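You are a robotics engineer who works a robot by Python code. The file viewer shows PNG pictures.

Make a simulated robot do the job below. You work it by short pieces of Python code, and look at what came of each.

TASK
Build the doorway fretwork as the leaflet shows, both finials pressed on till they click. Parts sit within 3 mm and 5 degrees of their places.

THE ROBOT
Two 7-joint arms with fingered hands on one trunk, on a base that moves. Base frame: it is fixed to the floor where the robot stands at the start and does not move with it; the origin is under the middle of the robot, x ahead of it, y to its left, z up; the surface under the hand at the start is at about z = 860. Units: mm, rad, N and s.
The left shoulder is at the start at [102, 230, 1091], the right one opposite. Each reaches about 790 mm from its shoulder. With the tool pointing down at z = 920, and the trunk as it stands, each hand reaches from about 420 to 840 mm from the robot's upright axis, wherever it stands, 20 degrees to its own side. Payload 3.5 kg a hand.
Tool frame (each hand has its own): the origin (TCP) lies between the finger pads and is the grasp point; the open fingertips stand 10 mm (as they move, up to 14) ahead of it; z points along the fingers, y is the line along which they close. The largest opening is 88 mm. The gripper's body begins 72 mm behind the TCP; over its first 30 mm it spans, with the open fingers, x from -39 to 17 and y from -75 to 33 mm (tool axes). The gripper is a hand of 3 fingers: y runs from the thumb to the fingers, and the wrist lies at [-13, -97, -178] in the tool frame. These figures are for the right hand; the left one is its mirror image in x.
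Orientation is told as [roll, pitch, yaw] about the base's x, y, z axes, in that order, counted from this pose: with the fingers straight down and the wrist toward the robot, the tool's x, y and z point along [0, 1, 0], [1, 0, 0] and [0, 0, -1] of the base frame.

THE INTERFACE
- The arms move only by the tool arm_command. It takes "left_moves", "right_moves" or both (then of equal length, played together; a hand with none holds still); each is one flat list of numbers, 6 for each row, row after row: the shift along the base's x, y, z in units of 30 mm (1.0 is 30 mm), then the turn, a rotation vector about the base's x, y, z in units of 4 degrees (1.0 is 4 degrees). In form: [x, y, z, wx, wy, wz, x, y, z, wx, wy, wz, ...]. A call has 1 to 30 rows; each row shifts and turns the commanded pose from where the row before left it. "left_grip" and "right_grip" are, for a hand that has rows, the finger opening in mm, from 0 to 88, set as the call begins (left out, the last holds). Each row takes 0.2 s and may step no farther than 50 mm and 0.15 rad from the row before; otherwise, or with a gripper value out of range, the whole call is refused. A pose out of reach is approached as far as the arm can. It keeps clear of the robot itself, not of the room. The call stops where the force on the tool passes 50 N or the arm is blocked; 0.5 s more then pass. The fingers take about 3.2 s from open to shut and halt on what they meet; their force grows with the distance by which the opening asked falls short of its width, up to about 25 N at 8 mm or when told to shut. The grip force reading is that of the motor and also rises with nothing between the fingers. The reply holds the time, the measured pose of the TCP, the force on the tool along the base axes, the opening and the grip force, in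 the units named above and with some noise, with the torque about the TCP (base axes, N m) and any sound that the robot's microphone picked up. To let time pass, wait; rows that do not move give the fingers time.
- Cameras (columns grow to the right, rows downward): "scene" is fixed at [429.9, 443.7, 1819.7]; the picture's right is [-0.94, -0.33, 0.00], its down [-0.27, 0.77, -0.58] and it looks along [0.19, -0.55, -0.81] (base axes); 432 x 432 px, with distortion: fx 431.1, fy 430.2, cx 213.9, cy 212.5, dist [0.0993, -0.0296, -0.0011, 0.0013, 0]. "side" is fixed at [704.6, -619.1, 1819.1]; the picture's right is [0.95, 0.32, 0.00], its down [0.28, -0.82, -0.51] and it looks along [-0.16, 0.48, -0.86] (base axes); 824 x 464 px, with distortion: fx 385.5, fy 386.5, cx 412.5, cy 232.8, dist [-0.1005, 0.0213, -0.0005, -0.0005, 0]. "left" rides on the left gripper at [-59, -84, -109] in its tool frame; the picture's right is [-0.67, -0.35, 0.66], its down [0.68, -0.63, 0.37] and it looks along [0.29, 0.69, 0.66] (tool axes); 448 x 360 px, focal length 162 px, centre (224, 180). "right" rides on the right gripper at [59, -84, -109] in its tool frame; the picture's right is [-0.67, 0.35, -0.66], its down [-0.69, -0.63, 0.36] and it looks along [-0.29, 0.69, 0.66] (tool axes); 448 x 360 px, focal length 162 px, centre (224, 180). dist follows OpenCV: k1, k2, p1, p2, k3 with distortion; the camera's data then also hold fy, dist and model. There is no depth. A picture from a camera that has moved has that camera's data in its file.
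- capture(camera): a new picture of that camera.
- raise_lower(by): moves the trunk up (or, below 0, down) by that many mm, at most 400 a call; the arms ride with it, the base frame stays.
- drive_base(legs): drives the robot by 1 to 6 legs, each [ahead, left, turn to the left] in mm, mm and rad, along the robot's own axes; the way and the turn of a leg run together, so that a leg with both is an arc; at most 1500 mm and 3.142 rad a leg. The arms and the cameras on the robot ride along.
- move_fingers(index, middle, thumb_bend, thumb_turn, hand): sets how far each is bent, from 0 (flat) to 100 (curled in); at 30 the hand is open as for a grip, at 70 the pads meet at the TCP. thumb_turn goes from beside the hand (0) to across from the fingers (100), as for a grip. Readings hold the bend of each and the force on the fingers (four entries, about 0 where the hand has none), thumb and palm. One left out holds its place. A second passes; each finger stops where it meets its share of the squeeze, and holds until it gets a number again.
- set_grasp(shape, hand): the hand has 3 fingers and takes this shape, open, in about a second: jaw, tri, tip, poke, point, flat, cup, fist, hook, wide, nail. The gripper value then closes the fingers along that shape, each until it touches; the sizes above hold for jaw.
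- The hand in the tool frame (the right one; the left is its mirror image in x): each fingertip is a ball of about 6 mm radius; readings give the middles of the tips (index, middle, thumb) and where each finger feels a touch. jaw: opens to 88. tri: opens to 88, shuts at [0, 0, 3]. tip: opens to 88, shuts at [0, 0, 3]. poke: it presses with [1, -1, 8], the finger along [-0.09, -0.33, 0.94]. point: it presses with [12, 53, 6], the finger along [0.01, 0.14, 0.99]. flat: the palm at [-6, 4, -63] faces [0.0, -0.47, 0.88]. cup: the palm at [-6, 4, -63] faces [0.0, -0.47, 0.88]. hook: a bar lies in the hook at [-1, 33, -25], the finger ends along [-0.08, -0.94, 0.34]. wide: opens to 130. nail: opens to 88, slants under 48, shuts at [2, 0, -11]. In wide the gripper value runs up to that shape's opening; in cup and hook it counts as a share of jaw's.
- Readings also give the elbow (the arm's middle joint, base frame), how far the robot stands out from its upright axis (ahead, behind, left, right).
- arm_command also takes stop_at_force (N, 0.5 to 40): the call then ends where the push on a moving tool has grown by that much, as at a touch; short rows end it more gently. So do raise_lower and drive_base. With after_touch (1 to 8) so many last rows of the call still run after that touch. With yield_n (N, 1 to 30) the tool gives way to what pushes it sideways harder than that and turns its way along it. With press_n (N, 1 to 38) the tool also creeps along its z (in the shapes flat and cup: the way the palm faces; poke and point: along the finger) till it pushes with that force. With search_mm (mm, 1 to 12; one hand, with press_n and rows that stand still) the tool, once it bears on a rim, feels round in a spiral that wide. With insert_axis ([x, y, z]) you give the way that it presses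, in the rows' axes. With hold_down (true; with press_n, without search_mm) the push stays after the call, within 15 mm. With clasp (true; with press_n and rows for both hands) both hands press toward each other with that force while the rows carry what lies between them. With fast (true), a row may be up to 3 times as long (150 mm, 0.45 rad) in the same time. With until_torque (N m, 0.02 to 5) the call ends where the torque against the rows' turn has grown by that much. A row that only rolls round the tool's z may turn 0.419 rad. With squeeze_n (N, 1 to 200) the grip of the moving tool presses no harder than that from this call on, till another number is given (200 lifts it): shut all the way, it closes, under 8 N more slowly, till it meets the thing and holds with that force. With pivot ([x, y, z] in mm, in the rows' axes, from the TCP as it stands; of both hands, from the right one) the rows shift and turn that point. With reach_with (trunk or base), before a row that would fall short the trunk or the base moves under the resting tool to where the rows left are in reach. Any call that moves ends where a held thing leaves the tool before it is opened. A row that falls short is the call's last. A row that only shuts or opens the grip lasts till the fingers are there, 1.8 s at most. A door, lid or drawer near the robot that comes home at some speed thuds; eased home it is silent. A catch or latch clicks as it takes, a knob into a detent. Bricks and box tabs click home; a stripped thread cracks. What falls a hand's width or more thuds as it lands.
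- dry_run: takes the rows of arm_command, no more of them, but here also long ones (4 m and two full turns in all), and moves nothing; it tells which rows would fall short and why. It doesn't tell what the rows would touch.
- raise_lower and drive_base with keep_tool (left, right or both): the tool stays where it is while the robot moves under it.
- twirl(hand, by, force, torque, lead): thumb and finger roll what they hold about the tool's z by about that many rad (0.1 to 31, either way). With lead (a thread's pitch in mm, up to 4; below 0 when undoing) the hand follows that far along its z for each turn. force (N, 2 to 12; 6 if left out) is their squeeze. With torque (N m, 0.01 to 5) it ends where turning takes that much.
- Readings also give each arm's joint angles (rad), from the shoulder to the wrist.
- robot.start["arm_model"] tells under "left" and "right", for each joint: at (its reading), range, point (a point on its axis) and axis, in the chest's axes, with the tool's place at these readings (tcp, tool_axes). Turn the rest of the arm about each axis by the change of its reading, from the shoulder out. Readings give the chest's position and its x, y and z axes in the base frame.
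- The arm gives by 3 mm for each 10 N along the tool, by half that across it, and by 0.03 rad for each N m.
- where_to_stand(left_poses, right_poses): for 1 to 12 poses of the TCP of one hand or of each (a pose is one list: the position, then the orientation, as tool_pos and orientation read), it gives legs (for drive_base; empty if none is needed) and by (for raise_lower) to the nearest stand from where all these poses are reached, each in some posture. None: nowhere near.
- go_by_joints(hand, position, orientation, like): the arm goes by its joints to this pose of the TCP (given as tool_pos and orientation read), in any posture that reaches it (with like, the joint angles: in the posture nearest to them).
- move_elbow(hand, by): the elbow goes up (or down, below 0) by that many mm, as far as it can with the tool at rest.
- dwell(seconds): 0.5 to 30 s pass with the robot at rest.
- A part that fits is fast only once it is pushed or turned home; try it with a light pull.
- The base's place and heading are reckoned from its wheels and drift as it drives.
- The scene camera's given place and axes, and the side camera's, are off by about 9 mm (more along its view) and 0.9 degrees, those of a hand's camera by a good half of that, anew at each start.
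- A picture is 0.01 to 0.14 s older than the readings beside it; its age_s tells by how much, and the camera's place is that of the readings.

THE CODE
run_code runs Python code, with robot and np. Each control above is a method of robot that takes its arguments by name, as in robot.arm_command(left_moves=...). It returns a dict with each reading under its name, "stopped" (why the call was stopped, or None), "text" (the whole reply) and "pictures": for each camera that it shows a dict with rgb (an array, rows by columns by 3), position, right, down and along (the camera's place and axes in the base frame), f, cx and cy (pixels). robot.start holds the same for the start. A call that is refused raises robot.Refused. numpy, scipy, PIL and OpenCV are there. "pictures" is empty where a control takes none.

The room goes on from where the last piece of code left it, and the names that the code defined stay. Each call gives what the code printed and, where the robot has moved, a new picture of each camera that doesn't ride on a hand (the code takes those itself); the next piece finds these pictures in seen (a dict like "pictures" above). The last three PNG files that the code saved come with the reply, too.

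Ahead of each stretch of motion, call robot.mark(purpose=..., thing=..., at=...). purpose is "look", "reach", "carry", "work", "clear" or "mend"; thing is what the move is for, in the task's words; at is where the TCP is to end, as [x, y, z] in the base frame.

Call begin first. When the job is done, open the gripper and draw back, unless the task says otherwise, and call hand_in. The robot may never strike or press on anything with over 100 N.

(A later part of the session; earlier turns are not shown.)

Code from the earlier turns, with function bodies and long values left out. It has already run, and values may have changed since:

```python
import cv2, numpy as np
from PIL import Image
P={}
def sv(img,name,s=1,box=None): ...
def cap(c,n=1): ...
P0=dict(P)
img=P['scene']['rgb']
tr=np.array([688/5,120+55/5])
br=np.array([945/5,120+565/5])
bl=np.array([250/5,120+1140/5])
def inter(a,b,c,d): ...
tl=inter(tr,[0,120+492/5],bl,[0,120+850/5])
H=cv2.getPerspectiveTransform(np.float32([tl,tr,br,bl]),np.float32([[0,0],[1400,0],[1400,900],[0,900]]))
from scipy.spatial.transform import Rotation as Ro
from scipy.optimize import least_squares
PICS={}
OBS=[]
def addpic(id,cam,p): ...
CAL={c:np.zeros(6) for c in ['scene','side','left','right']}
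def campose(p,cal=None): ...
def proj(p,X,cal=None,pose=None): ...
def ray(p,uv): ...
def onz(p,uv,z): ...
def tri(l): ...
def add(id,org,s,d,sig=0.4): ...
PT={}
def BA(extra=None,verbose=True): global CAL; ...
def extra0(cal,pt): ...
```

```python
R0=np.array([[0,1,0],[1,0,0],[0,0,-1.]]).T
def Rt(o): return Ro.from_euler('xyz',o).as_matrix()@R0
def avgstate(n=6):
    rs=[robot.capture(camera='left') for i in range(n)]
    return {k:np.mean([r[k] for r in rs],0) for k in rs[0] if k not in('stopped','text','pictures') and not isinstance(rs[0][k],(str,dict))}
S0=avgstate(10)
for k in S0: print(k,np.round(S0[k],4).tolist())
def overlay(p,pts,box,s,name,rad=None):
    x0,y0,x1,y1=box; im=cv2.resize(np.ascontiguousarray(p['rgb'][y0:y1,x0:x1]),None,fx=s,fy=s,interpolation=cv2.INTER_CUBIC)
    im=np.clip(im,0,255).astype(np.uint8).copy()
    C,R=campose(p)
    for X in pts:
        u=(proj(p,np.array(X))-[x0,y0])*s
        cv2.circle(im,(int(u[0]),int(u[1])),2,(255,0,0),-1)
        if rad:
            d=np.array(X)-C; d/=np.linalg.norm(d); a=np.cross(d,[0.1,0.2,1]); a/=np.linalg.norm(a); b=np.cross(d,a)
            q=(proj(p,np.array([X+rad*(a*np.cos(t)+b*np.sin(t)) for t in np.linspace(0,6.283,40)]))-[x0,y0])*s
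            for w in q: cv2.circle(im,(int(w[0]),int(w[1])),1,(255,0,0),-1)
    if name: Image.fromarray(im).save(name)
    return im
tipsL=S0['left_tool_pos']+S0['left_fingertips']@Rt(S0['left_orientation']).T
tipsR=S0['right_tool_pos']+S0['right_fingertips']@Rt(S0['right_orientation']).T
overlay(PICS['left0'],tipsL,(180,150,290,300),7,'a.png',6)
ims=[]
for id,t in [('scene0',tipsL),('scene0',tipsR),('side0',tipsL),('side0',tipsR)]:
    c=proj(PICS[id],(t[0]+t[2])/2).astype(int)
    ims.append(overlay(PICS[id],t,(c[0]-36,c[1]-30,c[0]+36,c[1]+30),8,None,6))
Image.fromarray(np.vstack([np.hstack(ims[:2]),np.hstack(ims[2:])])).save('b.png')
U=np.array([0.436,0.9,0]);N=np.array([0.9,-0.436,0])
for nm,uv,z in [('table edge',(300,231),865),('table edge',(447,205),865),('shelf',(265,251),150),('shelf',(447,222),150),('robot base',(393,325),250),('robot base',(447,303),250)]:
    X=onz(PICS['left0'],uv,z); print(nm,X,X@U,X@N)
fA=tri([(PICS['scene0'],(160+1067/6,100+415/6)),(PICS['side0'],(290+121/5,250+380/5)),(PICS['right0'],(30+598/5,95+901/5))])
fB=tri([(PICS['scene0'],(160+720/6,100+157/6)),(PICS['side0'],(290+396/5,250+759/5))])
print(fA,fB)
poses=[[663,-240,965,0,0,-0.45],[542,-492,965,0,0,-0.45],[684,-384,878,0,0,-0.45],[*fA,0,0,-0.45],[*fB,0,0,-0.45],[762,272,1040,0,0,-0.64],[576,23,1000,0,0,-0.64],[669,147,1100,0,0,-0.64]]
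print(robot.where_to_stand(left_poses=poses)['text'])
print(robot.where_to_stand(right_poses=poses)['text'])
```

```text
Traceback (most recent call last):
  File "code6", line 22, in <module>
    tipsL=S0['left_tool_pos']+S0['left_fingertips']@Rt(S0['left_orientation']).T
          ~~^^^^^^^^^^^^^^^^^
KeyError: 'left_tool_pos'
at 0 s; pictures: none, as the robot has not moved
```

```python
r=robot.capture(camera='left'); print(r.keys(), r['text'])
S0={k:np.array(v) for k,v in robot.start.items() if k not in('stopped','text','pictures','arm_model')}
tipsL=S0['left_tool_pos']+S0['left_fingertips']@Rt(S0['left_orientation']).T
tipsR=S0['right_tool_pos']+S0['right_fingertips']@Rt(S0['right_orientation']).T
overlay(PICS['left0'],tipsL,(180,150,290,300),7,'a.png',6)
ims=[]
for id,t in [('scene0',tipsL),('scene0',tipsR),('side0',tipsL),('side0',tipsR)]:
    c=proj(PICS[id],(t[0]+t[2])/2).astype(int)
    ims.append(overlay(PICS[id],t,(c[0]-36,c[1]-30,c[0]+36,c[1]+30),8,None,6))
Image.fromarray(np.vstack([np.hstack(ims[:2]),np.hstack(ims[2:])])).save('b.png')
U=np.array([0.436,0.9,0]);N=np.array([0.9,-0.436,0])
for nm,uv,z in [('table edge',(300,231),865),('table edge',(447,205),865),('shelf',(265,251),150),('shelf',(447,222),150),('robot base',(393,325),250),('robot base',(447,303),250)]:
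    X=onz(PICS['left0'],uv,z); print(nm,X,X@U,X@N)
fA=tri([(PICS['scene0'],(160+1067/6,100+415/6)),(PICS['side0'],(290+121/5,250+380/5)),(PICS['right0'],(30+598/5,95+901/5))])
fB=tri([(PICS['scene0'],(160+720/6,100+157/6)),(PICS['side0'],(290+396/5,250+759/5))])
print(fA,fB)
for i in range(4):
    p=robot.capture(camera='left')['pictures']['left']; print(p['position'].tolist(),p['along'].tolist())
poses=[[663,-240,965,0,0,-0.45],[542,-492,965,0,0,-0.45],[684,-384,878,0,0,-0.45],[*fA,0,0,-0.45],[*fB,0,0,-0.45],[762,272,1040,0,0,-0.64],[576,23,1000,0,0,-0.64],[669,147,1100,0,0,-0.64]]
poses=[[float(v) for v in p] for p in poses]
print(robot.where_to_stand(left_poses=poses))
print(robot.where_to_stand(right_poses=poses))
```

```text
dict_keys(['stopped', 'text', 'taken', 'pictures']) taken
table edge [498.05  48.65 865.  ] 260.93162554916216 427.03373572710274
table edge [ 411.76 -135.69  865.  ] 57.409216659420586 429.74425919211257
shelf [744.4  448.79 150.  ] 728.4659697930022 474.28724097752905
shelf [ 415.74 -309.23  150.  ] -97.04991660490266 508.9886222003155
robot base [244.86 107.2  250.  ] 203.23794279400573 173.6335734665368
robot base [241.51 -72.91 250.  ] 39.67926178218475 249.14230341878678
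[ 375.81 -443.34  888.58] [ 572.6  -561.32  888.45]
[381.4, -20.8, 1238.0] [0.6942, 0.2836, -0.6615]
[381.4, -20.8, 1238.0] [0.6942, 0.2836, -0.6615]
[381.4, -20.8, 1238.0] [0.6942, 0.2836, -0.6615]
[381.4, -20.8, 1238.0] [0.6942, 0.2836, -0.6615]
{'stopped': None, 'text': 'legs: [[150.0, -150.0, 0.0], [0.0, 0.0, -0.524]]\nby: -100.0', 'legs': [[150.0, -150.0, 0.0], [0.0, 0.0, -0.524]], 'by': -100.0, 'pictures': {}}
{'stopped': None, 'text': 'legs: [[150.0, 75.0, 0.0], [0.0, 0.0, 0.524]]\nby: 0.0', 'legs': [[150.0, 75.0, 0.0], [0.0, 0.0, 0.524]], 'by': 0.0, 'pictures': {}}
at 0 s; pictures: scene, side, a.png, b.png
```

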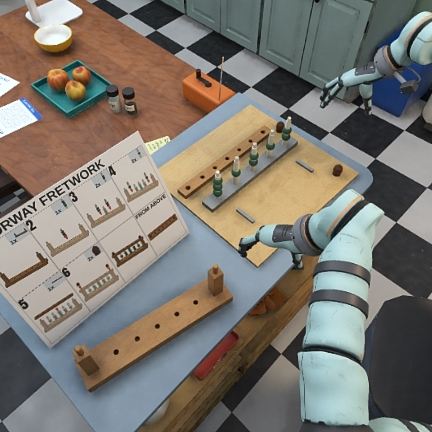

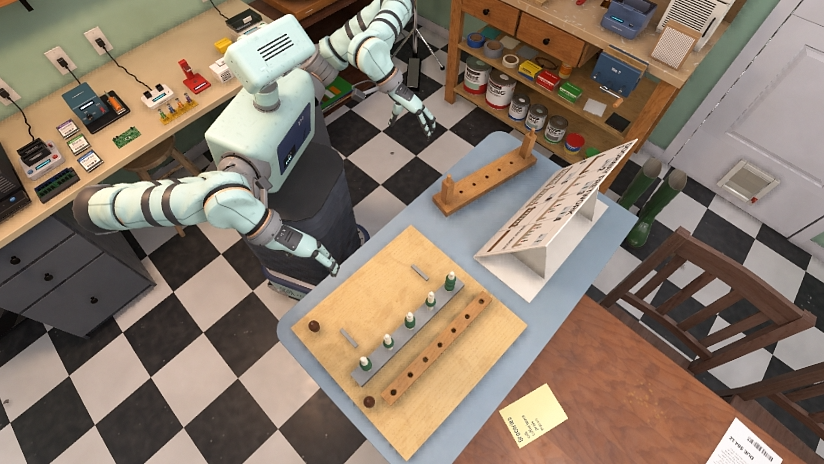

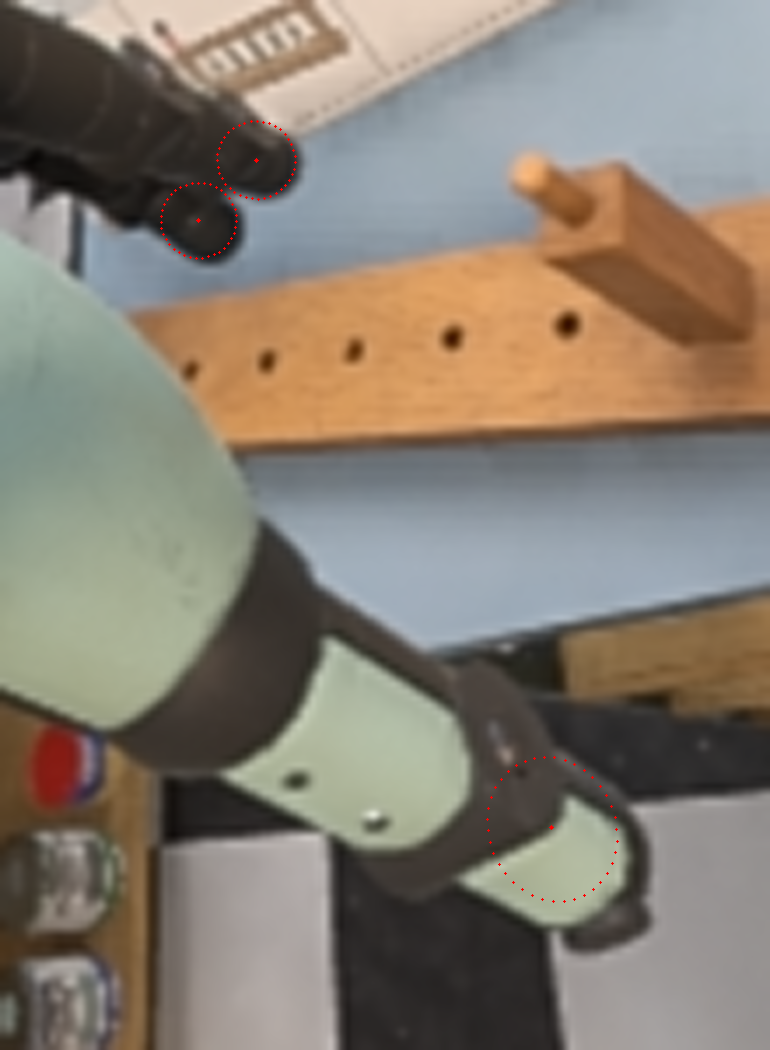

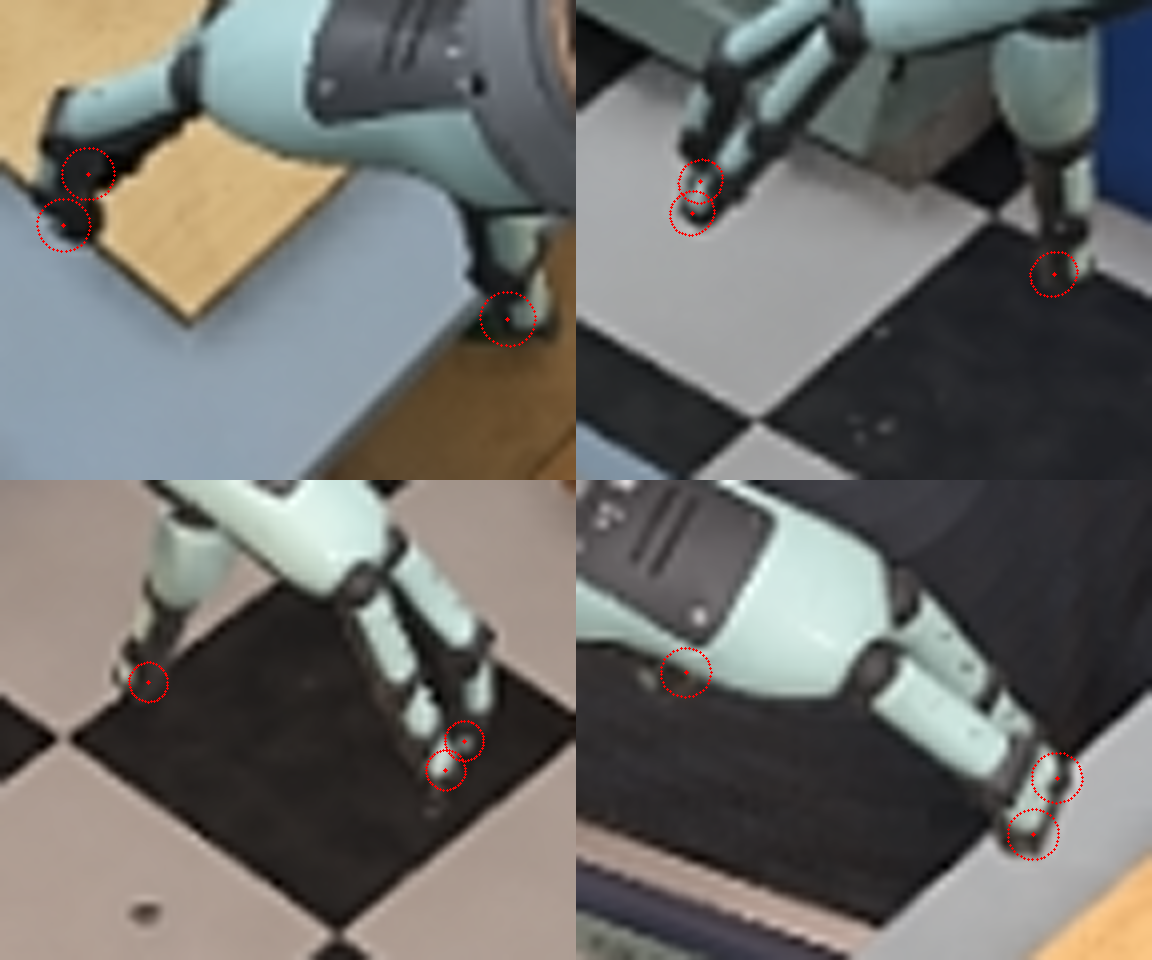

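```python
for nm,l in dict(tr=[('scene0',(688/5,131)),('left0',(130+632/6,35/6)),('side0',(638,140))],br=[('scene0',(189,233)),('left0',(130+1015/6,772/6)),('side0',(474,257))]).items():
    X=tri([(PICS[a],b) for a,b in l]); print(nm,X,X@U,X@N)
X=onz(PICS['scene0'],(50,348),866); print('bl',X,X@U,X@N)
AM=robot.start['arm_model']
def fk(q,h='left'):
    m=AM[h]; R=np.eye(3); t=np.zeros(3); pts=[];ax=[]
    for i in range(7):
        a=np.array(m['axis'][i]);p=np.array(m['point'][i])
        pts.append(R@p+t); ax.append(R@a)
        Ri=Ro.from_rotvec(a*(q[i]-m['at'][i])).as_matrix()
        t=t+R@(p-Ri@p); R=R@Ri
    return R@np.array(m['tcp'])+t,R@np.array(m['tool_axes']).T,np.array(pts),np.array(ax)
def ik(p,R,q0,h='left',it=60):
    rg=np.array(AM[h]['range']); mid=rg.mean(1); q=np.array(q0,float)
    for k in range(it):
        x,Rx,pts,ax=fk(q,h)
        e=np.r_[(p-x)/300,Ro.from_matrix(R@Rx.T).as_rotvec()]
        J=np.vstack([np.cross(ax,x-pts).T/300,ax.T])
        Ji=J.T@np.linalg.inv(J@J.T+1e-3*np.eye(6))
        z=((mid-q)/(rg[:,1]-mid))**3*0.3*(k<it-8)
        dq=Ji@e+(np.eye(7)-Ji@J)@z
        q=np.clip(q+dq*min(1,0.3/np.abs(dq).max()),rg[:,0],rg[:,1])
    return q,np.linalg.norm(e[:3])*300,np.min(np.minimum(q-rg[:,0],rg[:,1]-q)),np.linalg.svd(J)[1][-1]
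cp=S0['chest position'];cR=S0['chest axes'].T
for (u,n,hd) in [(-50,130,-0.45),(-100,130,-0.45),(-50,130,-0.6),(0,130,-0.75),(-100,100,-0.6),(-50,160,-0.5)]:
    B=u*U+n*N; Rb=Ro.from_euler('z',hd).as_matrix(); C=B+Rb@cp; RC=Rb@cR
    print(u,n,hd,B)
    for p in poses:
        q,e,m,s=ik(RC.T@(np.array(p[:3])-C),RC.T@Rt(p[3:]),AM['left']['at'])
        print('   ',np.round(p[:3]),q,round(e,1),round(m,2),round(s,2))
```

```text
tr [ 834.62 -109.13 1225.05] 265.67463576340697 798.7421382997445
br [ 700.36 -118.14  866.07] 199.02663451971486 681.8308060445124
bl [875.48 260.43 866.  ] 616.096909324714 674.3842721546606
-50 130 -0.45 [  95.2  -101.68    0.  ]
    [ 663. -240.  965.] [ 1.76  1.05 -1.23  1.9   1.64 -1.68  1.79] 0.0 0.61 0.41
    [ 542. -492.  965.] [ 1.95  0.14 -1.17  1.09  1.56 -1.86  1.92] 0.0 0.54 0.28
    [ 684. -384.  878.] [ 1.56  0.46 -1.03  1.29  1.26 -1.69  1.62] 0.0 0.86 0.34
    [ 376. -443.  889.] [ 2.19  0.08 -1.56  1.59  1.79 -1.76  2.58] 0.0 0.42 0.4
    [ 573. -561.  888.] [ 1.89 -0.26 -0.88  0.33  1.01 -1.46  1.45] 14.7 0.14 0.05
    [ 762.  272. 1040.] [ 1.64  2.07 -1.42  1.28  2.63 -1.38 -0.25] 0.0 0.23 0.29
    [ 576.   23. 1000.] [ 1.46  2.26 -1.01  2.5   2.   -1.02  0.88] 0.0 0.01 0.25
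    [ 669.  147. 1100.] [ 1.74  2.23 -1.16  1.87  2.46 -1.46  0.36] 0.0 0.34 0.34
-100 130 -0.45 [  73.4  -146.68    0.  ]
    [ 663. -240.  965.] [ 1.68  1.19 -1.17  1.94  1.63 -1.63  1.67] 0.0 0.57 0.4
    [ 542. -492.  965.] [ 1.95  0.34 -1.26  1.33  1.64 -1.83  1.98] 0.0 0.74 0.35
    [ 684. -384.  878.] [ 1.52  0.61 -1.03  1.41  1.29 -1.66  1.59] 0.0 1.01 0.37
    [ 376. -443.  889.] [ 2.2   0.23 -1.61  1.81  1.77 -1.73  2.65] 0.0 0.36 0.43
    [ 573. -561.  888.] [ 1.78 -0.05 -0.99  0.7   1.15 -1.62  1.58] 0.0 0.35 0.16
    [ 762.  272. 1040.] [ 1.39  1.95 -1.21  0.95  2.77 -1.51 -0.4 ] 0.0 0.09 0.2
    [ 576.   23. 1000.] [ 1.57  2.34 -1.21  2.4   2.09 -1.    0.6 ] 0.0 0.11 0.29
    [ 669.  147. 1100.] [ 1.76  2.22 -1.23  1.7   2.51 -1.5   0.21] 0.0 0.35 0.34
-50 130 -0.6 [  95.2  -101.68    0.  ]
    [ 663. -240.  965.] [ 1.7   1.3  -1.21  2.06  1.67 -1.69  1.86] 0.0 0.45 0.37
    [ 542. -492.  965.] [ 1.97  0.41 -1.32  1.34  1.69 -1.86  2.1 ] 0.0 0.81 0.35
    [ 684. -384.  878.] [ 1.52  0.73 -1.08  1.52  1.35 -1.73  1.77] 0.0 0.99 0.39
    [ 376. -443.  889.] [ 2.23  0.23 -1.66  1.74  1.84 -1.72  2.7 ] 0.0 0.3 0.42
    [ 573. -561.  888.] [ 1.74  0.02 -0.96  0.73  1.14 -1.7   1.69] 0.0 0.42 0.17
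    [ 762.  272. 1040.] [ 1.96  2.29 -1.65  1.27  2.56 -1.51 -0.23] 0.0 0.28 0.3
    [ 576.   23. 1000.] [ 1.71  2.55 -1.28  2.51  2.08 -1.09  0.75] 18.9 0.0 0.31
    [ 669.  147. 1100.] [ 1.88  2.46 -1.28  1.89  2.49 -1.58  0.35] 0.0 0.11 0.38
0 130 -0.75 [117.   -56.68   0.  ]
    [ 663. -240.  965.] [ 1.72  1.4  -1.25  2.15  1.71 -1.76  2.03] 0.0 0.36 0.35
    [ 542. -492.  965.] [ 1.98  0.48 -1.38  1.34  1.74 -1.89  2.19] 0.0 0.81 0.35
    [ 684. -384.  878.] [ 1.52  0.85 -1.14  1.6   1.4  -1.77  1.93] 0.0 0.91 0.39
    [ 376. -443.  889.] [ 2.24  0.25 -1.71  1.67  1.91 -1.73  2.74] 0.0 0.26 0.41
    [ 573. -561.  888.] [ 1.71  0.09 -0.92  0.74  1.12 -1.77  1.77] 0.0 0.49 0.17
    [ 762.  272. 1040.] [ 1.99  2.57 -1.58  1.49  2.47 -1.58 -0.07] 0.7 0.0 0.35
    [ 576.   23. 1000.] [ 1.91  2.57 -1.33  2.51  2.12 -1.32  0.97] 56.6 0.0 0.33
    [ 669.  147. 1100.] [ 2.02  2.57 -1.27  2.04  2.5  -1.76  0.56] 30.0 0.0 0.4
-100 100 -0.6 [  46.4 -133.6    0. ]
    [ 663. -240.  965.] [ 1.57  1.39 -1.1   1.97  1.64 -1.6   1.63] 0.0 0.55 0.38
    [ 542. -492.  965.] [ 1.9   0.55 -1.29  1.41  1.65 -1.84  2.01] 0.0 0.95 0.37
    [ 684. -384.  878.] [ 1.45  0.81 -1.    1.47  1.32 -1.64  1.59] 0.0 1.04 0.38
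    [ 376. -443.  889.] [ 2.15  0.41 -1.66  1.89  1.76 -1.74  2.68] 0.0 0.32 0.44
    [ 573. -561.  888.] [ 1.68  0.17 -0.95  0.87  1.15 -1.71  1.64] 0.0 0.57 0.22
    [ 762.  272. 1040.] [ 1.83  2.04 -1.68  0.81  2.78 -1.58 -0.45] 0.0 0.08 0.18
    [ 576.   23. 1000.] [ 1.67  2.51 -1.36  2.37  2.12 -1.04  0.52] 0.0 0.05 0.32
    [ 669.  147. 1100.] [ 1.86  2.35 -1.33  1.64  2.5  -1.58  0.2 ] 0.0 0.22 0.36
-50 160 -0.5 [ 122.2  -114.76    0.  ]
    [ 663. -240.  965.] [ 1.78  1.19 -1.27  2.08  1.67 -1.7   1.92] 0.0 0.43 0.38
    [ 542. -492.  965.] [ 2.02  0.28 -1.33  1.31  1.71 -1.85  2.12] 0.0 0.68 0.35
    [ 684. -384.  878.] [ 1.57  0.62 -1.13  1.53  1.35 -1.75  1.81] 0.0 0.98 0.39
    [ 376. -443.  889.] [ 2.29  0.1  -1.63  1.7   1.86 -1.71  2.7 ] 0.0 0.3 0.41
    [ 573. -561.  888.] [ 1.81 -0.11 -1.01  0.68  1.17 -1.68  1.7 ] 0.0 0.29 0.16
    [ 762.  272. 1040.] [ 1.87  2.24 -1.59  1.36  2.59 -1.45 -0.23] 0.0 0.27 0.31
    [ 576.   23. 1000.] [ 1.69  2.47 -1.21  2.51  2.09 -1.07  0.79] 37.4 0.0 0.3
    [ 669.  147. 1100.] [ 1.86  2.4  -1.24  1.94  2.51 -1.54  0.36] 0.0 0.17 0.37
at 0 s; pictures: none, as the robot has not moved
```

```python
X=tri([(PICS['scene0'],(688/5,131)),(PICS['left0'],(130+632/6,35/6))]); print('tr',X,X@U,X@N,proj(PICS['side0'],X))
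poses=[[663,-240,965,0,0,-0.45],[542,-492,965,0,0,-0.6],[542,-492,1100,0,0,-0.6],[684,-384,878,0,0,-0.45],[*fA,0,0,-0.9],[*fB,0,0,-0.9],[762,272,1030,0,0,-0.2],[576,23,1010,0,0,-0.8],[669,147,1100,0,0,-0.64],[729,228,975,0,0,-0.55],[609,67,975,0,0,-0.64]]
out=[]
for u in(-160,-120,-80,-40):
  for n in (40,70,100):
    for hd in(-0.3,-0.45,-0.6):
        B=u*U+n*N; Rb=Ro.from_euler('z',hd).as_matrix(); C=B+Rb@cp; RC=Rb@cR
        rr=np.array([ik(RC.T@(np.array(p[:3])-C),RC.T@Rt(p[3:]),AM['left']['at'],it=30)[1:] for p in poses])
        out.append((u,n,hd,rr[:,0].max(),rr[:,1].min(),rr[:,1].argmin(),rr[:,2].min(),rr[:,2].argmin()))
out=np.array(out); print(out[np.argsort(-np.minimum(out[:,4],out[:,6]))][:12])
```

```text
tr [ 836.26 -182.94 1125.96] 199.96103419893555 832.3936753116183 [545.54 246.98]
[[-120.    100.     -0.45    0.      0.24    9.      0.17    5.  ]
 [-120.     70.     -0.6     0.      0.16   10.      0.21    6.  ]
 [ -80.     70.     -0.6     0.      0.17   10.      0.13    5.  ]
 [-120.     40.     -0.6     0.      0.14    9.      0.11    5.  ]
 [-160.    100.     -0.45    0.      0.09    9.      0.13    6.  ]
 [-160.    100.     -0.3     0.      0.28    5.      0.07    5.  ]
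 [ -40.    100.     -0.6     0.      0.07    7.      0.12    5.  ]
 [ -80.    100.     -0.6     0.      0.07   10.      0.22    5.  ]
 [-120.    100.     -0.6     0.      0.05   10.      0.23    6.  ]
 [-160.     70.     -0.45    0.      0.2     9.      0.05    6.  ]
 [ -40.     70.     -0.6    14.59    0.16    7.      0.05    5.  ]
 [ -80.     40.     -0.45   58.12    0.08    2.      0.05    5.  ]]
at 0 s; pictures: none, as the robot has not moved
```

```python
for uv in[(0,250),(120,170),(225,100)]: print(onz(PICS['side0'],uv,900))
th=-0.48; B=np.array([40,-147.])
V=np.array([[np.sin(th),-(1-np.cos(th))],[1-np.cos(th),np.sin(th)]])/th
leg=np.linalg.solve(V,B); print(leg)
robot.mark(purpose="reach",thing="three-bead spindle",at=[663,-240,965])
r=robot.drive_base(legs=[[float(leg[0]),float(leg[1]),th]]); LAST=r
print(r['text'])
p=cap('left',6); addpic('left1','left',p); sv(p['rgb'],'a.png',3)
```

```text
[-631.56 -579.75  900.  ]
[-462.88 -207.71  900.  ]
[-301.56  181.63  900.  ]
[  74.51 -134.57]
time_s: 2.4
left_tool_pos: [472.3, -323.1, 1127.4]
left_orientation: [0.001, 0.004, -0.469]
left_contact_force: [0.0, 0.0, 0.4]
left_wrist_torque: [-0.01, -0.02, -0.02]
left_opening: 87.7
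left_grasp_force: 0.0
left_shape: jaw
left_bend: [30.0, 30.0, 30.0, 97.0]
left_finger forces: [0.0, 0.0, 0.0, 0.0, 0.0, 0.0]
left_fingertips: [[-5.6, 49.1, 2.3], [8.8, 50.5, 3.3], [-0.4, -50.4, 1.8]]
left_joint angles: [2.351, 0.969, -1.311, 1.916, 2.234, -1.95, 2.108]
left_elbow: [482.7, 3.9, 1267.5]
right_tool_pos: [236.9, -668.0, 1151.0]
right_orientation: [0.002, 0.001, -0.47]
right_contact_force: [0.0, -0.2, 0.1]
right_wrist_torque: [0.0, 0.01, 0.01]
right_opening: 87.6
right_grasp_force: 0.1
right_shape: jaw
right_bend: [30.0, 30.0, 30.0, 97.0]
right_finger forces: [0.0, 0.0, 0.0, 0.1, 0.0, 0.1]
right_fingertips: [[5.2, 49.1, 1.8], [-9.9, 49.6, 2.7], [0.1, -50.0, 1.1]]
right_joint angles: [0.946, 2.428, -0.333, 1.979, 2.585, -1.29, 0.703]
right_elbow: [-131.1, -570.1, 1267.5]
trunk travel left (down, up): [-153.0, 301.0]
robot x, y, heading: [44.6, -146.2, -0.469]
stands out: [530.0, 265.0, 388.0, 530.0]
chest position: [80.1, -167.9, 1070.6]
chest axes: [[0.8661, -0.4388, -0.2395], [0.4522, 0.8919, 0.0009], [0.2132, -0.1091, 0.9709]]
at 2 s; pictures: scene, side, a.png
```

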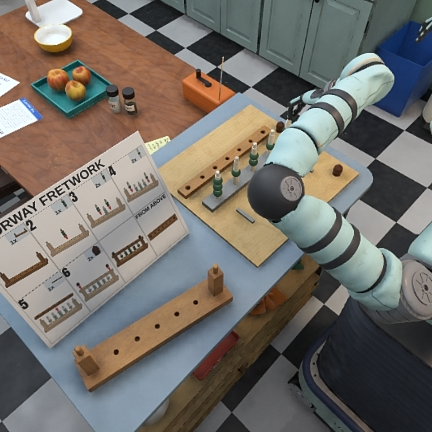

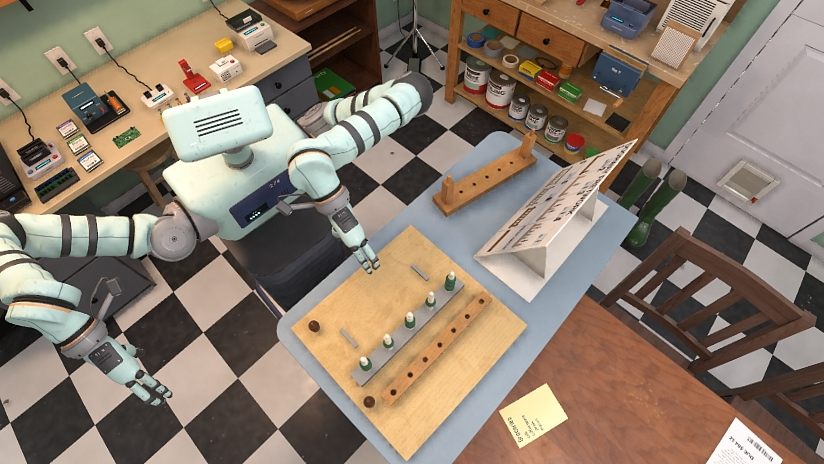

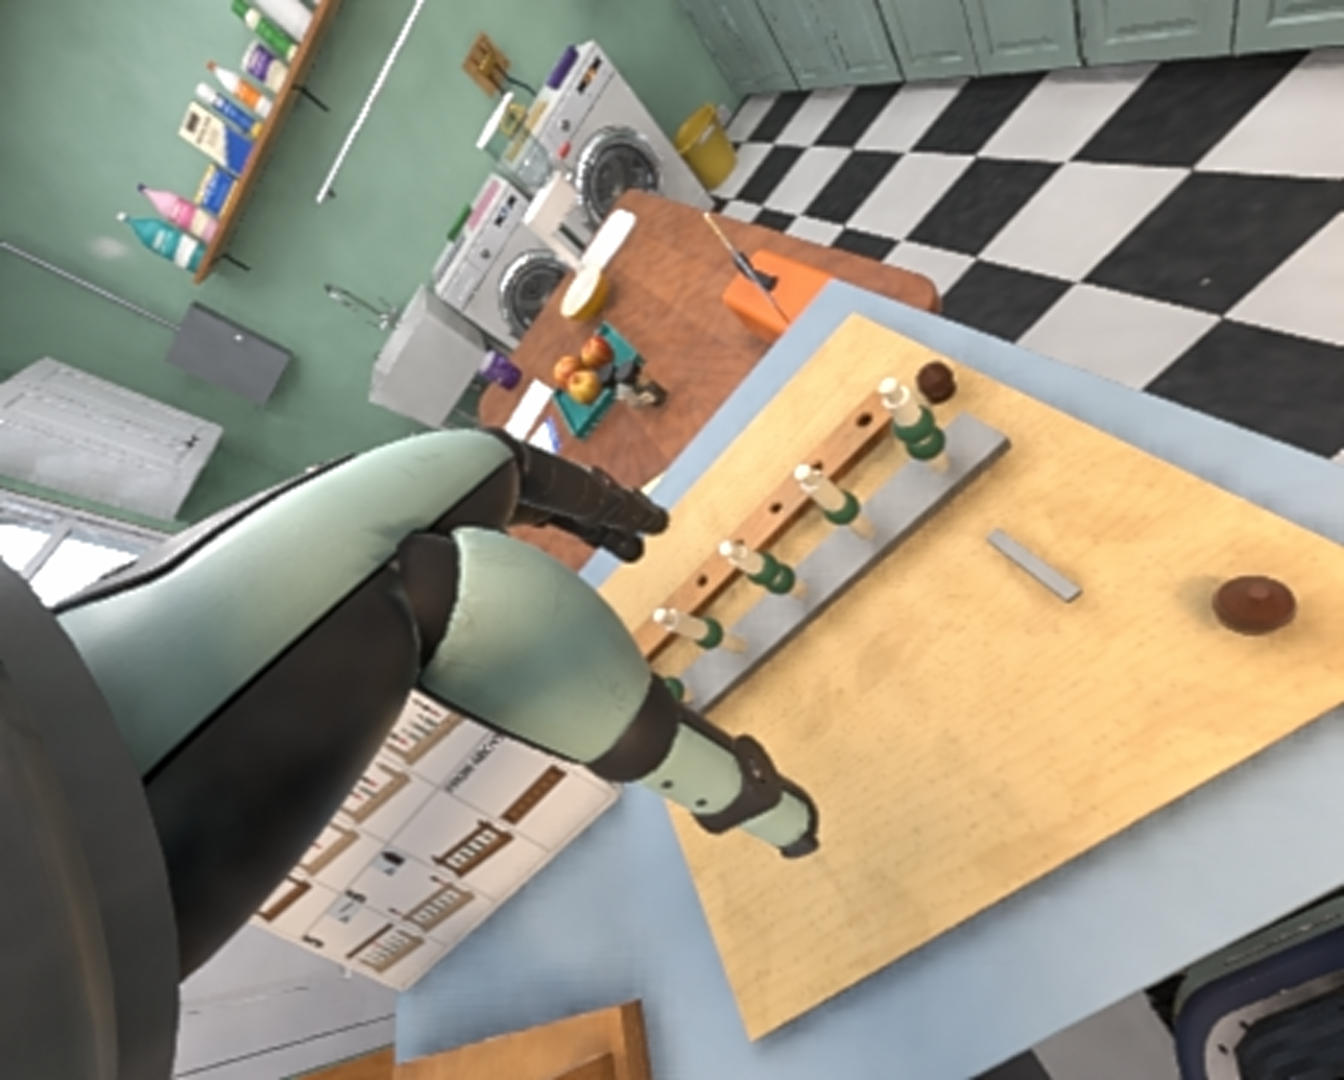

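```python
p=PICS['left1']
overlay(p,[PT[k] for k in PT],(205,95,375,245),7,'a.png')
overlay(p,[PT[k] for k in PT],(120,250,290,360),7,'b.png')
overlay(p,[fA],(390,175,448,225),12,'c.png')
```

```text
at 2 s; pictures: a.png, b.png, c.png
```

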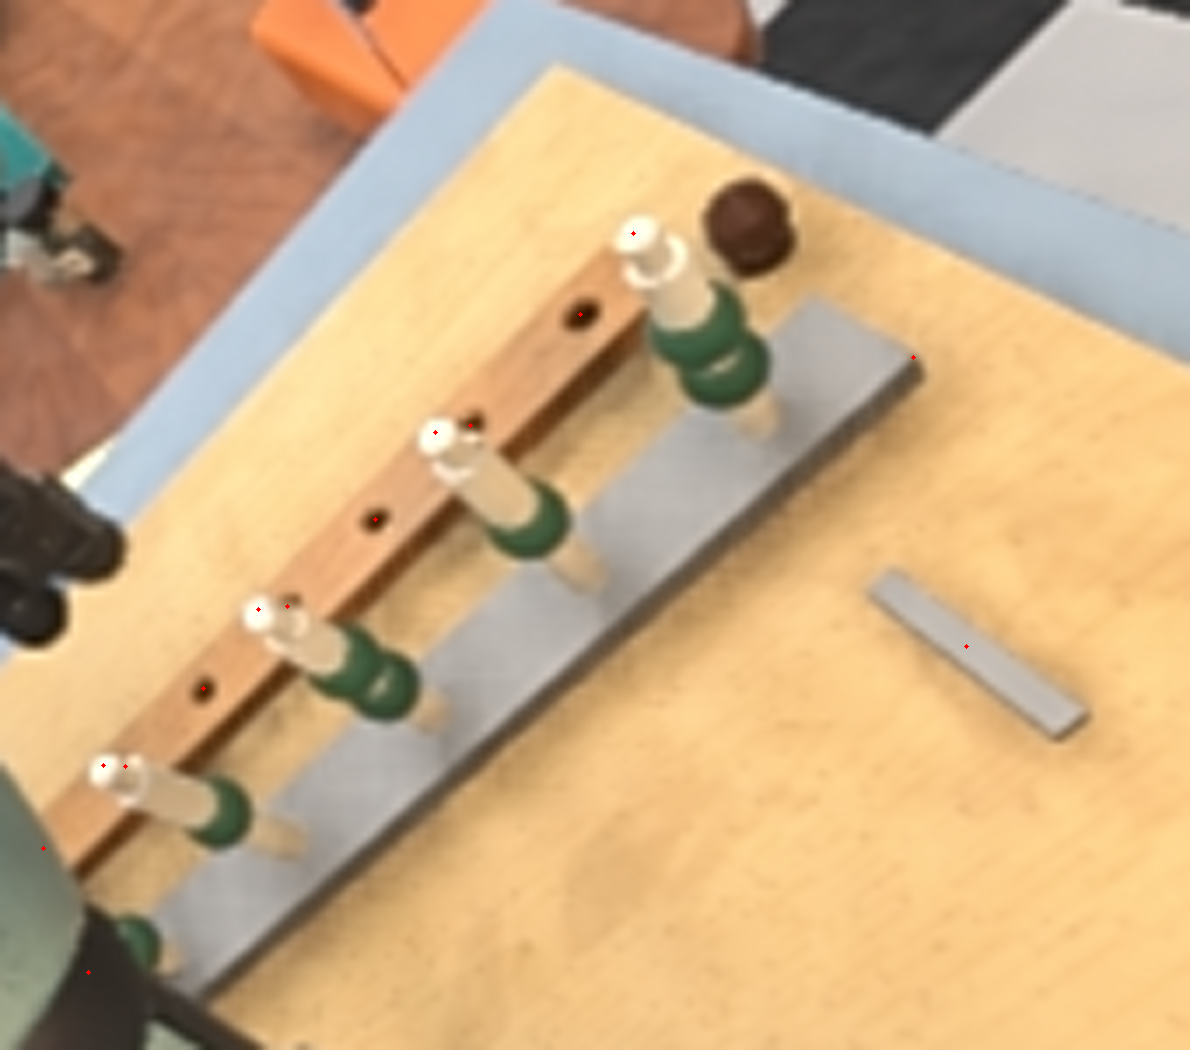

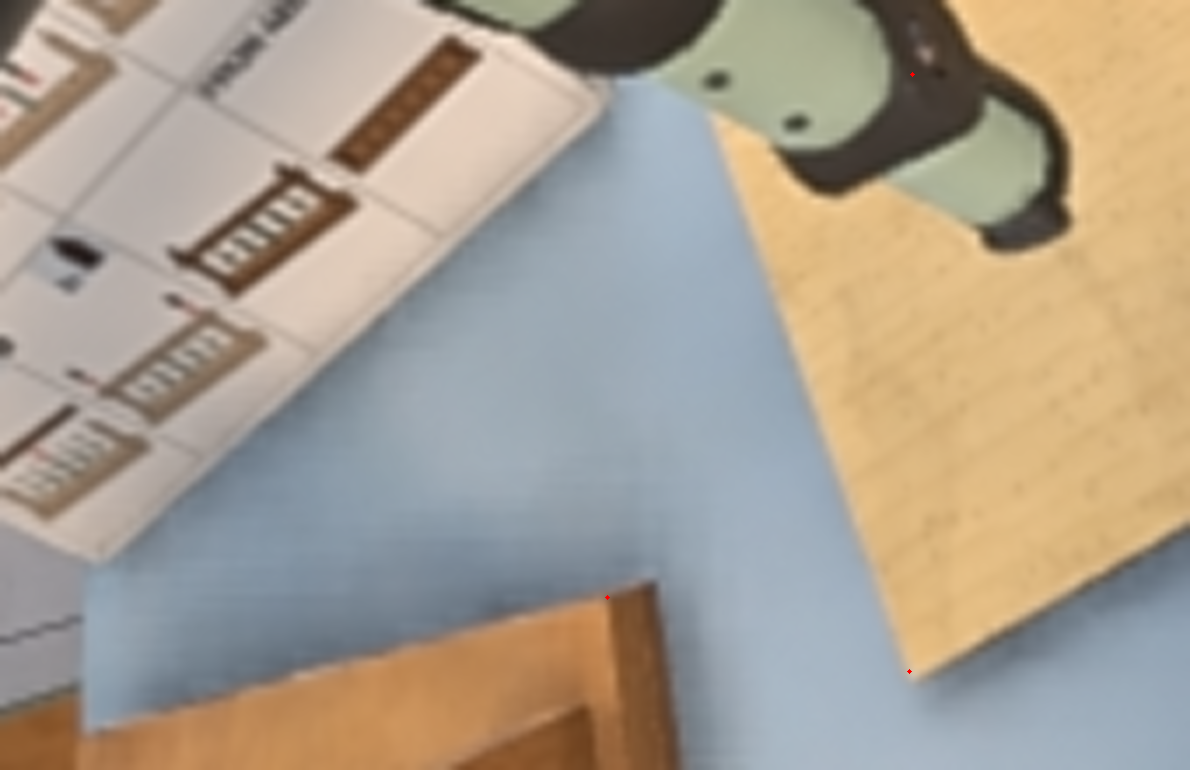

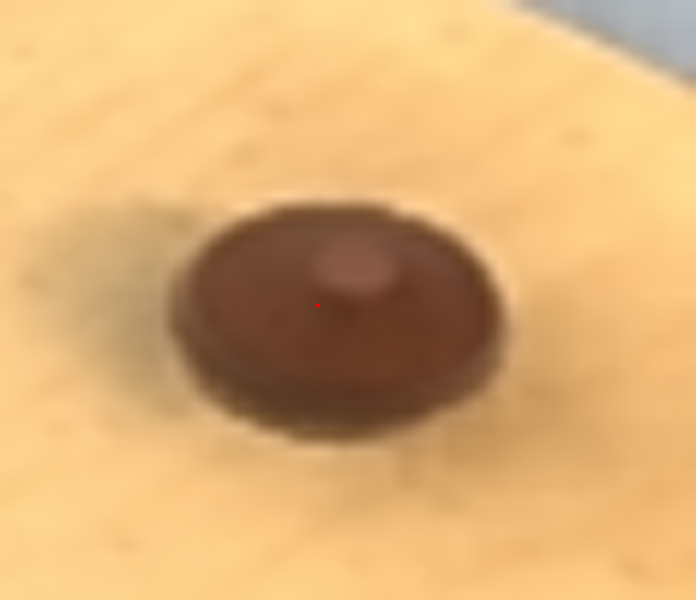

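```python
add('left1',(205,95),7,dict(t6=(581,315),t4=(375,520),t2=(203,690),s5=(637,235),s4=(436,437),s3=(259,614),s2=(105,771),rNR=(915,356),g2=(975,651),mFR=(557,64)),0.25)
add('left1',(120,250),7,dict(mNL=(914,682),bFR=(607,595)),0.4)
add('scene0',(160,100),6,dict(mFR=(543,25)),0.3)
FIX=[]  # (pic id, world point, uv, sigma): fingertips
FIX+= [('left0',tipsL[0],np.array([180+260/7,150+157/7]),1.0),('left0',tipsL[1],np.array([180+203/7,150+224/7]),1.0)]
DR=np.zeros(3)
def BA(extra=None,verbose=True,show=None):
    global DR
    names=sorted({o[1] for o in OBS if sum(1 for q in OBS if q[1]==o[1])>1})
    for n in names:
        if n not in PT: PT[n]=tri([(PICS[o[0]],o[2]) for o in OBS if o[1]==n])
    cams=list(CAL); obs=[o for o in OBS if o[1] in names]
    ids=sorted({o[0] for o in obs}); hids=[i for i in ids if PICS[i]['cam'] in('left','right')]
    x0=np.r_[np.concatenate([CAL[c] for c in cams]),np.concatenate([PT[n] for n in names]),np.zeros(6*len(hids)),DR]
    G={i:[o for o in obs if o[0]==i] for i in ids}
    UV={i:np.array([o[2] for o in G[i]]) for i in ids}; SG={i:np.array([o[3] for o in G[i]])[:,None] for i in ids}
    def unp(x):
        k=24+3*len(names)
        return {c:x[6*i:6*i+6] for i,c in enumerate(cams)},{n:x[24+3*i:27+3*i] for i,n in enumerate(names)},{h:x[k+6*i:k+6*i+6] for i,h in enumerate(hids)}
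    def res(x,split=False):
        cal,pt,nz=unp(x); r=[]; D={}; dr=x[-3:]
        for i in ids:
            C,R=campose(PICS[i],cal)
            if i in nz: C=C+nz[i][:3]; R=Ro.from_rotvec(nz[i][3:]).as_matrix()@R
            if i in('left0','right0','scene0','side0'):
                Q=Ro.from_rotvec([0,0,dr[2]]).as_matrix(); C=Q@C+[dr[0],dr[1],0]; R=Q@R
            e=proj(PICS[i],np.array([pt[o[1]] for o in G[i]]),pose=(C,R))-UV[i]
            D[i]=e; r.append((e/SG[i]).ravel())
        if split: return D
        for c in cams:
            s=np.r_[5,5,8,[0.009]*3] if c in('scene','side') else np.r_[3,3,4,[0.005]*3]
            r.append(cal[c]/s)
        for h in hids: r.append(nz[h]/np.r_[[0.3]*3,[0.001]*3])
        for i,X,uv,s in FIX: r.append((proj(PICS[i],X,cal)-uv)/s)
        r.append(dr/[2,2,0.005])
        if extra: r.append(extra(cal,pt))
        return np.concatenate(r)
    s=least_squares(res,x0,x_scale='jac',loss='soft_l1',f_scale=2,max_nfev=25)
    cal,pt,nz=unp(s.x); CAL.update(cal); PT.update(pt); DR=s.x[-3:]
    sd=np.sqrt(np.diag(np.linalg.inv(s.jac.T@s.jac))); sc,sp,_=unp(sd)
    D=res(s.x,True)
    if verbose:
        print('drift',DR[:2],round(DR[2],4))
        for c in ['left']: print(c,np.round(cal[c][:3],1),np.round(np.degrees(cal[c][3:]),2),'sd',np.round(sc[c][:3],1))
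        for n in names:
            if show is None or n[0] in show: print(n,np.round(pt[n],1),np.round(sp[n],1))
        for i in ids:
            print(i,'rms',np.round(np.sqrt((D[i]**2).mean()),2),[(o[1],np.round(e,1).tolist()) for o,e in zip(G[i],D[i]) if np.abs(e).max()>2.5*o[3]], (nz[i]*[1,1,1,1e3,1e3,1e3]) if i in nz else '')
BA(extra0)
def brief(r):
    print('t',r['time_s'],'stop',r['stopped'],'pos',r['left_tool_pos'],'ori',r['left_orientation'],'F',r['left_contact_force'],'T',r['left_wrist_torque'],'open',r['left_opening'],'gf',r['left_grasp_force'],'ff',r['left_finger forces'],'tips',r['left_fingertips'])
    for l in r['text'].split('\n'):
        if l.split(':')[0] not in robot.start: print('   *',l)
def pathrows(p0,R0_,wps,ori,step=38,blend=30,nmin=2,rstep=0.09):
    pts=[np.array(p0,float)]+[np.array(w,float) for w in wps]; dense=[pts[0]]
    for i in range(1,len(pts)-1):
        a,b,c=pts[i-1],pts[i],pts[i+1]
        la,lc=np.linalg.norm(a-b),np.linalg.norm(c-b)
        A=b+(a-b)/la*min(blend,la/2); Cc=b+(c-b)/lc*min(blend,lc/2)
        dense+=[(1-t)**2*A+2*t*(1-t)*b+t*t*Cc for t in np.linspace(0,1,12)]
    dense.append(pts[-1]); dense=np.array(dense)
    s=np.r_[0,np.cumsum(np.linalg.norm(np.diff(dense,axis=0),axis=1))]
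    rv=np.zeros(3) if ori is None else Ro.from_matrix(Rt(ori)@R0_.T).as_rotvec()
    n=int(min(30,max(nmin,np.ceil(1.35*s[-1]/step),np.ceil(1.35*np.linalg.norm(rv)/rstep))))
    t=np.linspace(0,1,n+1); e=0.3*t+0.7*(3*t*t-2*t**3)
    Q=np.array([np.interp(e*s[-1],s,dense[:,k]) for k in range(3)]).T
    return np.c_[np.diff(Q,axis=0)/30,np.outer(np.diff(e),rv)/np.radians(4)]
def cmd(rows,quiet=False,**kw):
    global LAST
    r=robot.arm_command(left_moves=[float(v) for v in np.ravel(rows)],**kw); LAST=r
    if not quiet: brief(r)
    return r
def go(wps,ori=None,step=38,blend=30,nmin=2,dry=False,**kw):
    rows=pathrows(LAST['left_tool_pos'],Rt(LAST['left_orientation']),wps,ori,step,blend,nmin)
    d=robot.dry_run(left_moves=[float(v) for v in rows.ravel()])
    if dry: print(d['text']); return d
    return cmd(rows,**kw)
def shot(id,n=5,s=3,name='a.png'):
    p=cap('left',n); p['state']={k:v for k,v in LAST.items() if k!='pictures'}; addpic(id,'left',p)
    if name: sv(p['rgb'],name,s)
    return PICS[id]
tg=PT['s1']+[0,0,35]
go([tg+[-30,0,25],tg],[0,0,-0.45],dry=True)
robot.mark(purpose="reach",thing="three-bead spindle",at=[float(tg[0]),float(tg[1]),972])
r=go([tg+[-30,-10,30],tg],[0,0,-0.45],left_grip=44)
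print(r['pictures'].keys())
p=shot('left2')
```

```text
drift [-0.72  0.33] 0.0003
left [-1.8  0.2  8. ] [-0.44 -0.16  0.27] sd [0.9 0.9 2.9]
bFR [590.3 -16.7 885.6] [3.4 2.1 3.7]
bNR [533.5  25.6 885. ] [3.3 2.2 3.8]
g1 [ 575.  -213.1  876.7] [3.2 1.4 3.5]
g2 [ 465.7 -438.3  876. ] [2.8 1.4 3.7]
h1 [728.8 228.6 888. ] [4.2 3.5 3.5]
h2 [699.  188.4 888. ] [4.  3.2 3.5]
h3 [669.1 148.5 888. ] [3.9 3.  3.5]
h4 [639.2 108.4 888. ] [3.7 2.7 3.5]
h5 [609.3  68.1 888. ] [3.5 2.5 3.5]
mFL [ 880.6 -261.9  870. ] [5.6 2.2 3.6]
mFR [ 691.9 -647.6  871.2] [4.6 3.9 4.9]
mNL [502.4 -78.6 870. ] [3.  1.8 3.6]
mNR [ 315.6 -465.1  870.1] [2.5 1.7 3.6]
pL [ 761.8  272.8 1004. ] [4.3 3.8 2.9]
pR [ 576.2   24.2 1003.9] [3.2 2.2 2.9]
rFL [ 698.3 -212.2  882.6] [3.8 1.6 3.5]
rNL [ 663.1 -196.5  884. ] [3.7 1.6 3.6]
rNR [ 506.5 -518.6  884.2] [3.  1.8 3.7]
s1 [ 663.1 -239.4  990.1] [3.4 1.4 2.8]
s2 [ 632.7 -302.3  989.3] [3.3 1.2 2.8]
s3 [ 602.4 -364.9  989.8] [3.2 1.2 2.9]
s4 [ 571.6 -428.1  989.9] [3.1 1.3 2.9]
s5 [ 541.  -490.8  990.2] [3.  1.5 2.9]
t0 [ 751.5 -242.9  886.4] [4.  1.5 3.3]
t1 [ 727.4 -292.9  886.4] [3.8 1.4 3.3]
t2 [ 705.8 -337.7  886.4] [3.7 1.3 3.3]
t3 [ 683.6 -382.8  886.4] [3.6 1.4 3.3]
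t4 [ 661.8 -427.6  886.4] [3.6 1.4 3.3]
t5 [ 639.7 -472.6  886.4] [3.5 1.5 3.3]
t6 [ 616.3 -522.5  886.4] [3.4 1.7 3.3]
left0 rms 0.14 [] [ 0.01  0.01  0.02  0.12 -0.12  0.12]
left1 rms 0.2 [] [ 0.02 -0.01 -0.04  0.24  0.18 -0.04]
right0 rms 0.19 [] [-0.02 -0.02  0.01 -0.13 -0.01 -0.26]
scene0 rms 0.13 [] 
side0 rms 0.13 [] 
every row is in reach
left fingertips at the last pose, as now bent (base frame): [[706.0, -263.0, 1025.0], [713.0, -251.0, 1024.0], [619.0, -216.0, 1026.0]]
t 5.1 stop None pos [663.8, -236.1, 1029.4] ori [-0.002, -0.006, -0.452] F [-0.2, -0.1, 0.2] T [-0.05, -0.01, 0.03] open 43.6 gf 0.1 ff [0.0, 0.1, 0.0, 0.1, 0.0, 0.1] tips [[-4.8, 27.4, 2.7], [9.2, 27.5, 2.8], [0.7, -29.0, 2.4]]
   * left joints allow a turn about the tool's z of: [1.92, -1.571]
dict_keys([])
at 5 s; pictures: scene, side, a.png
```

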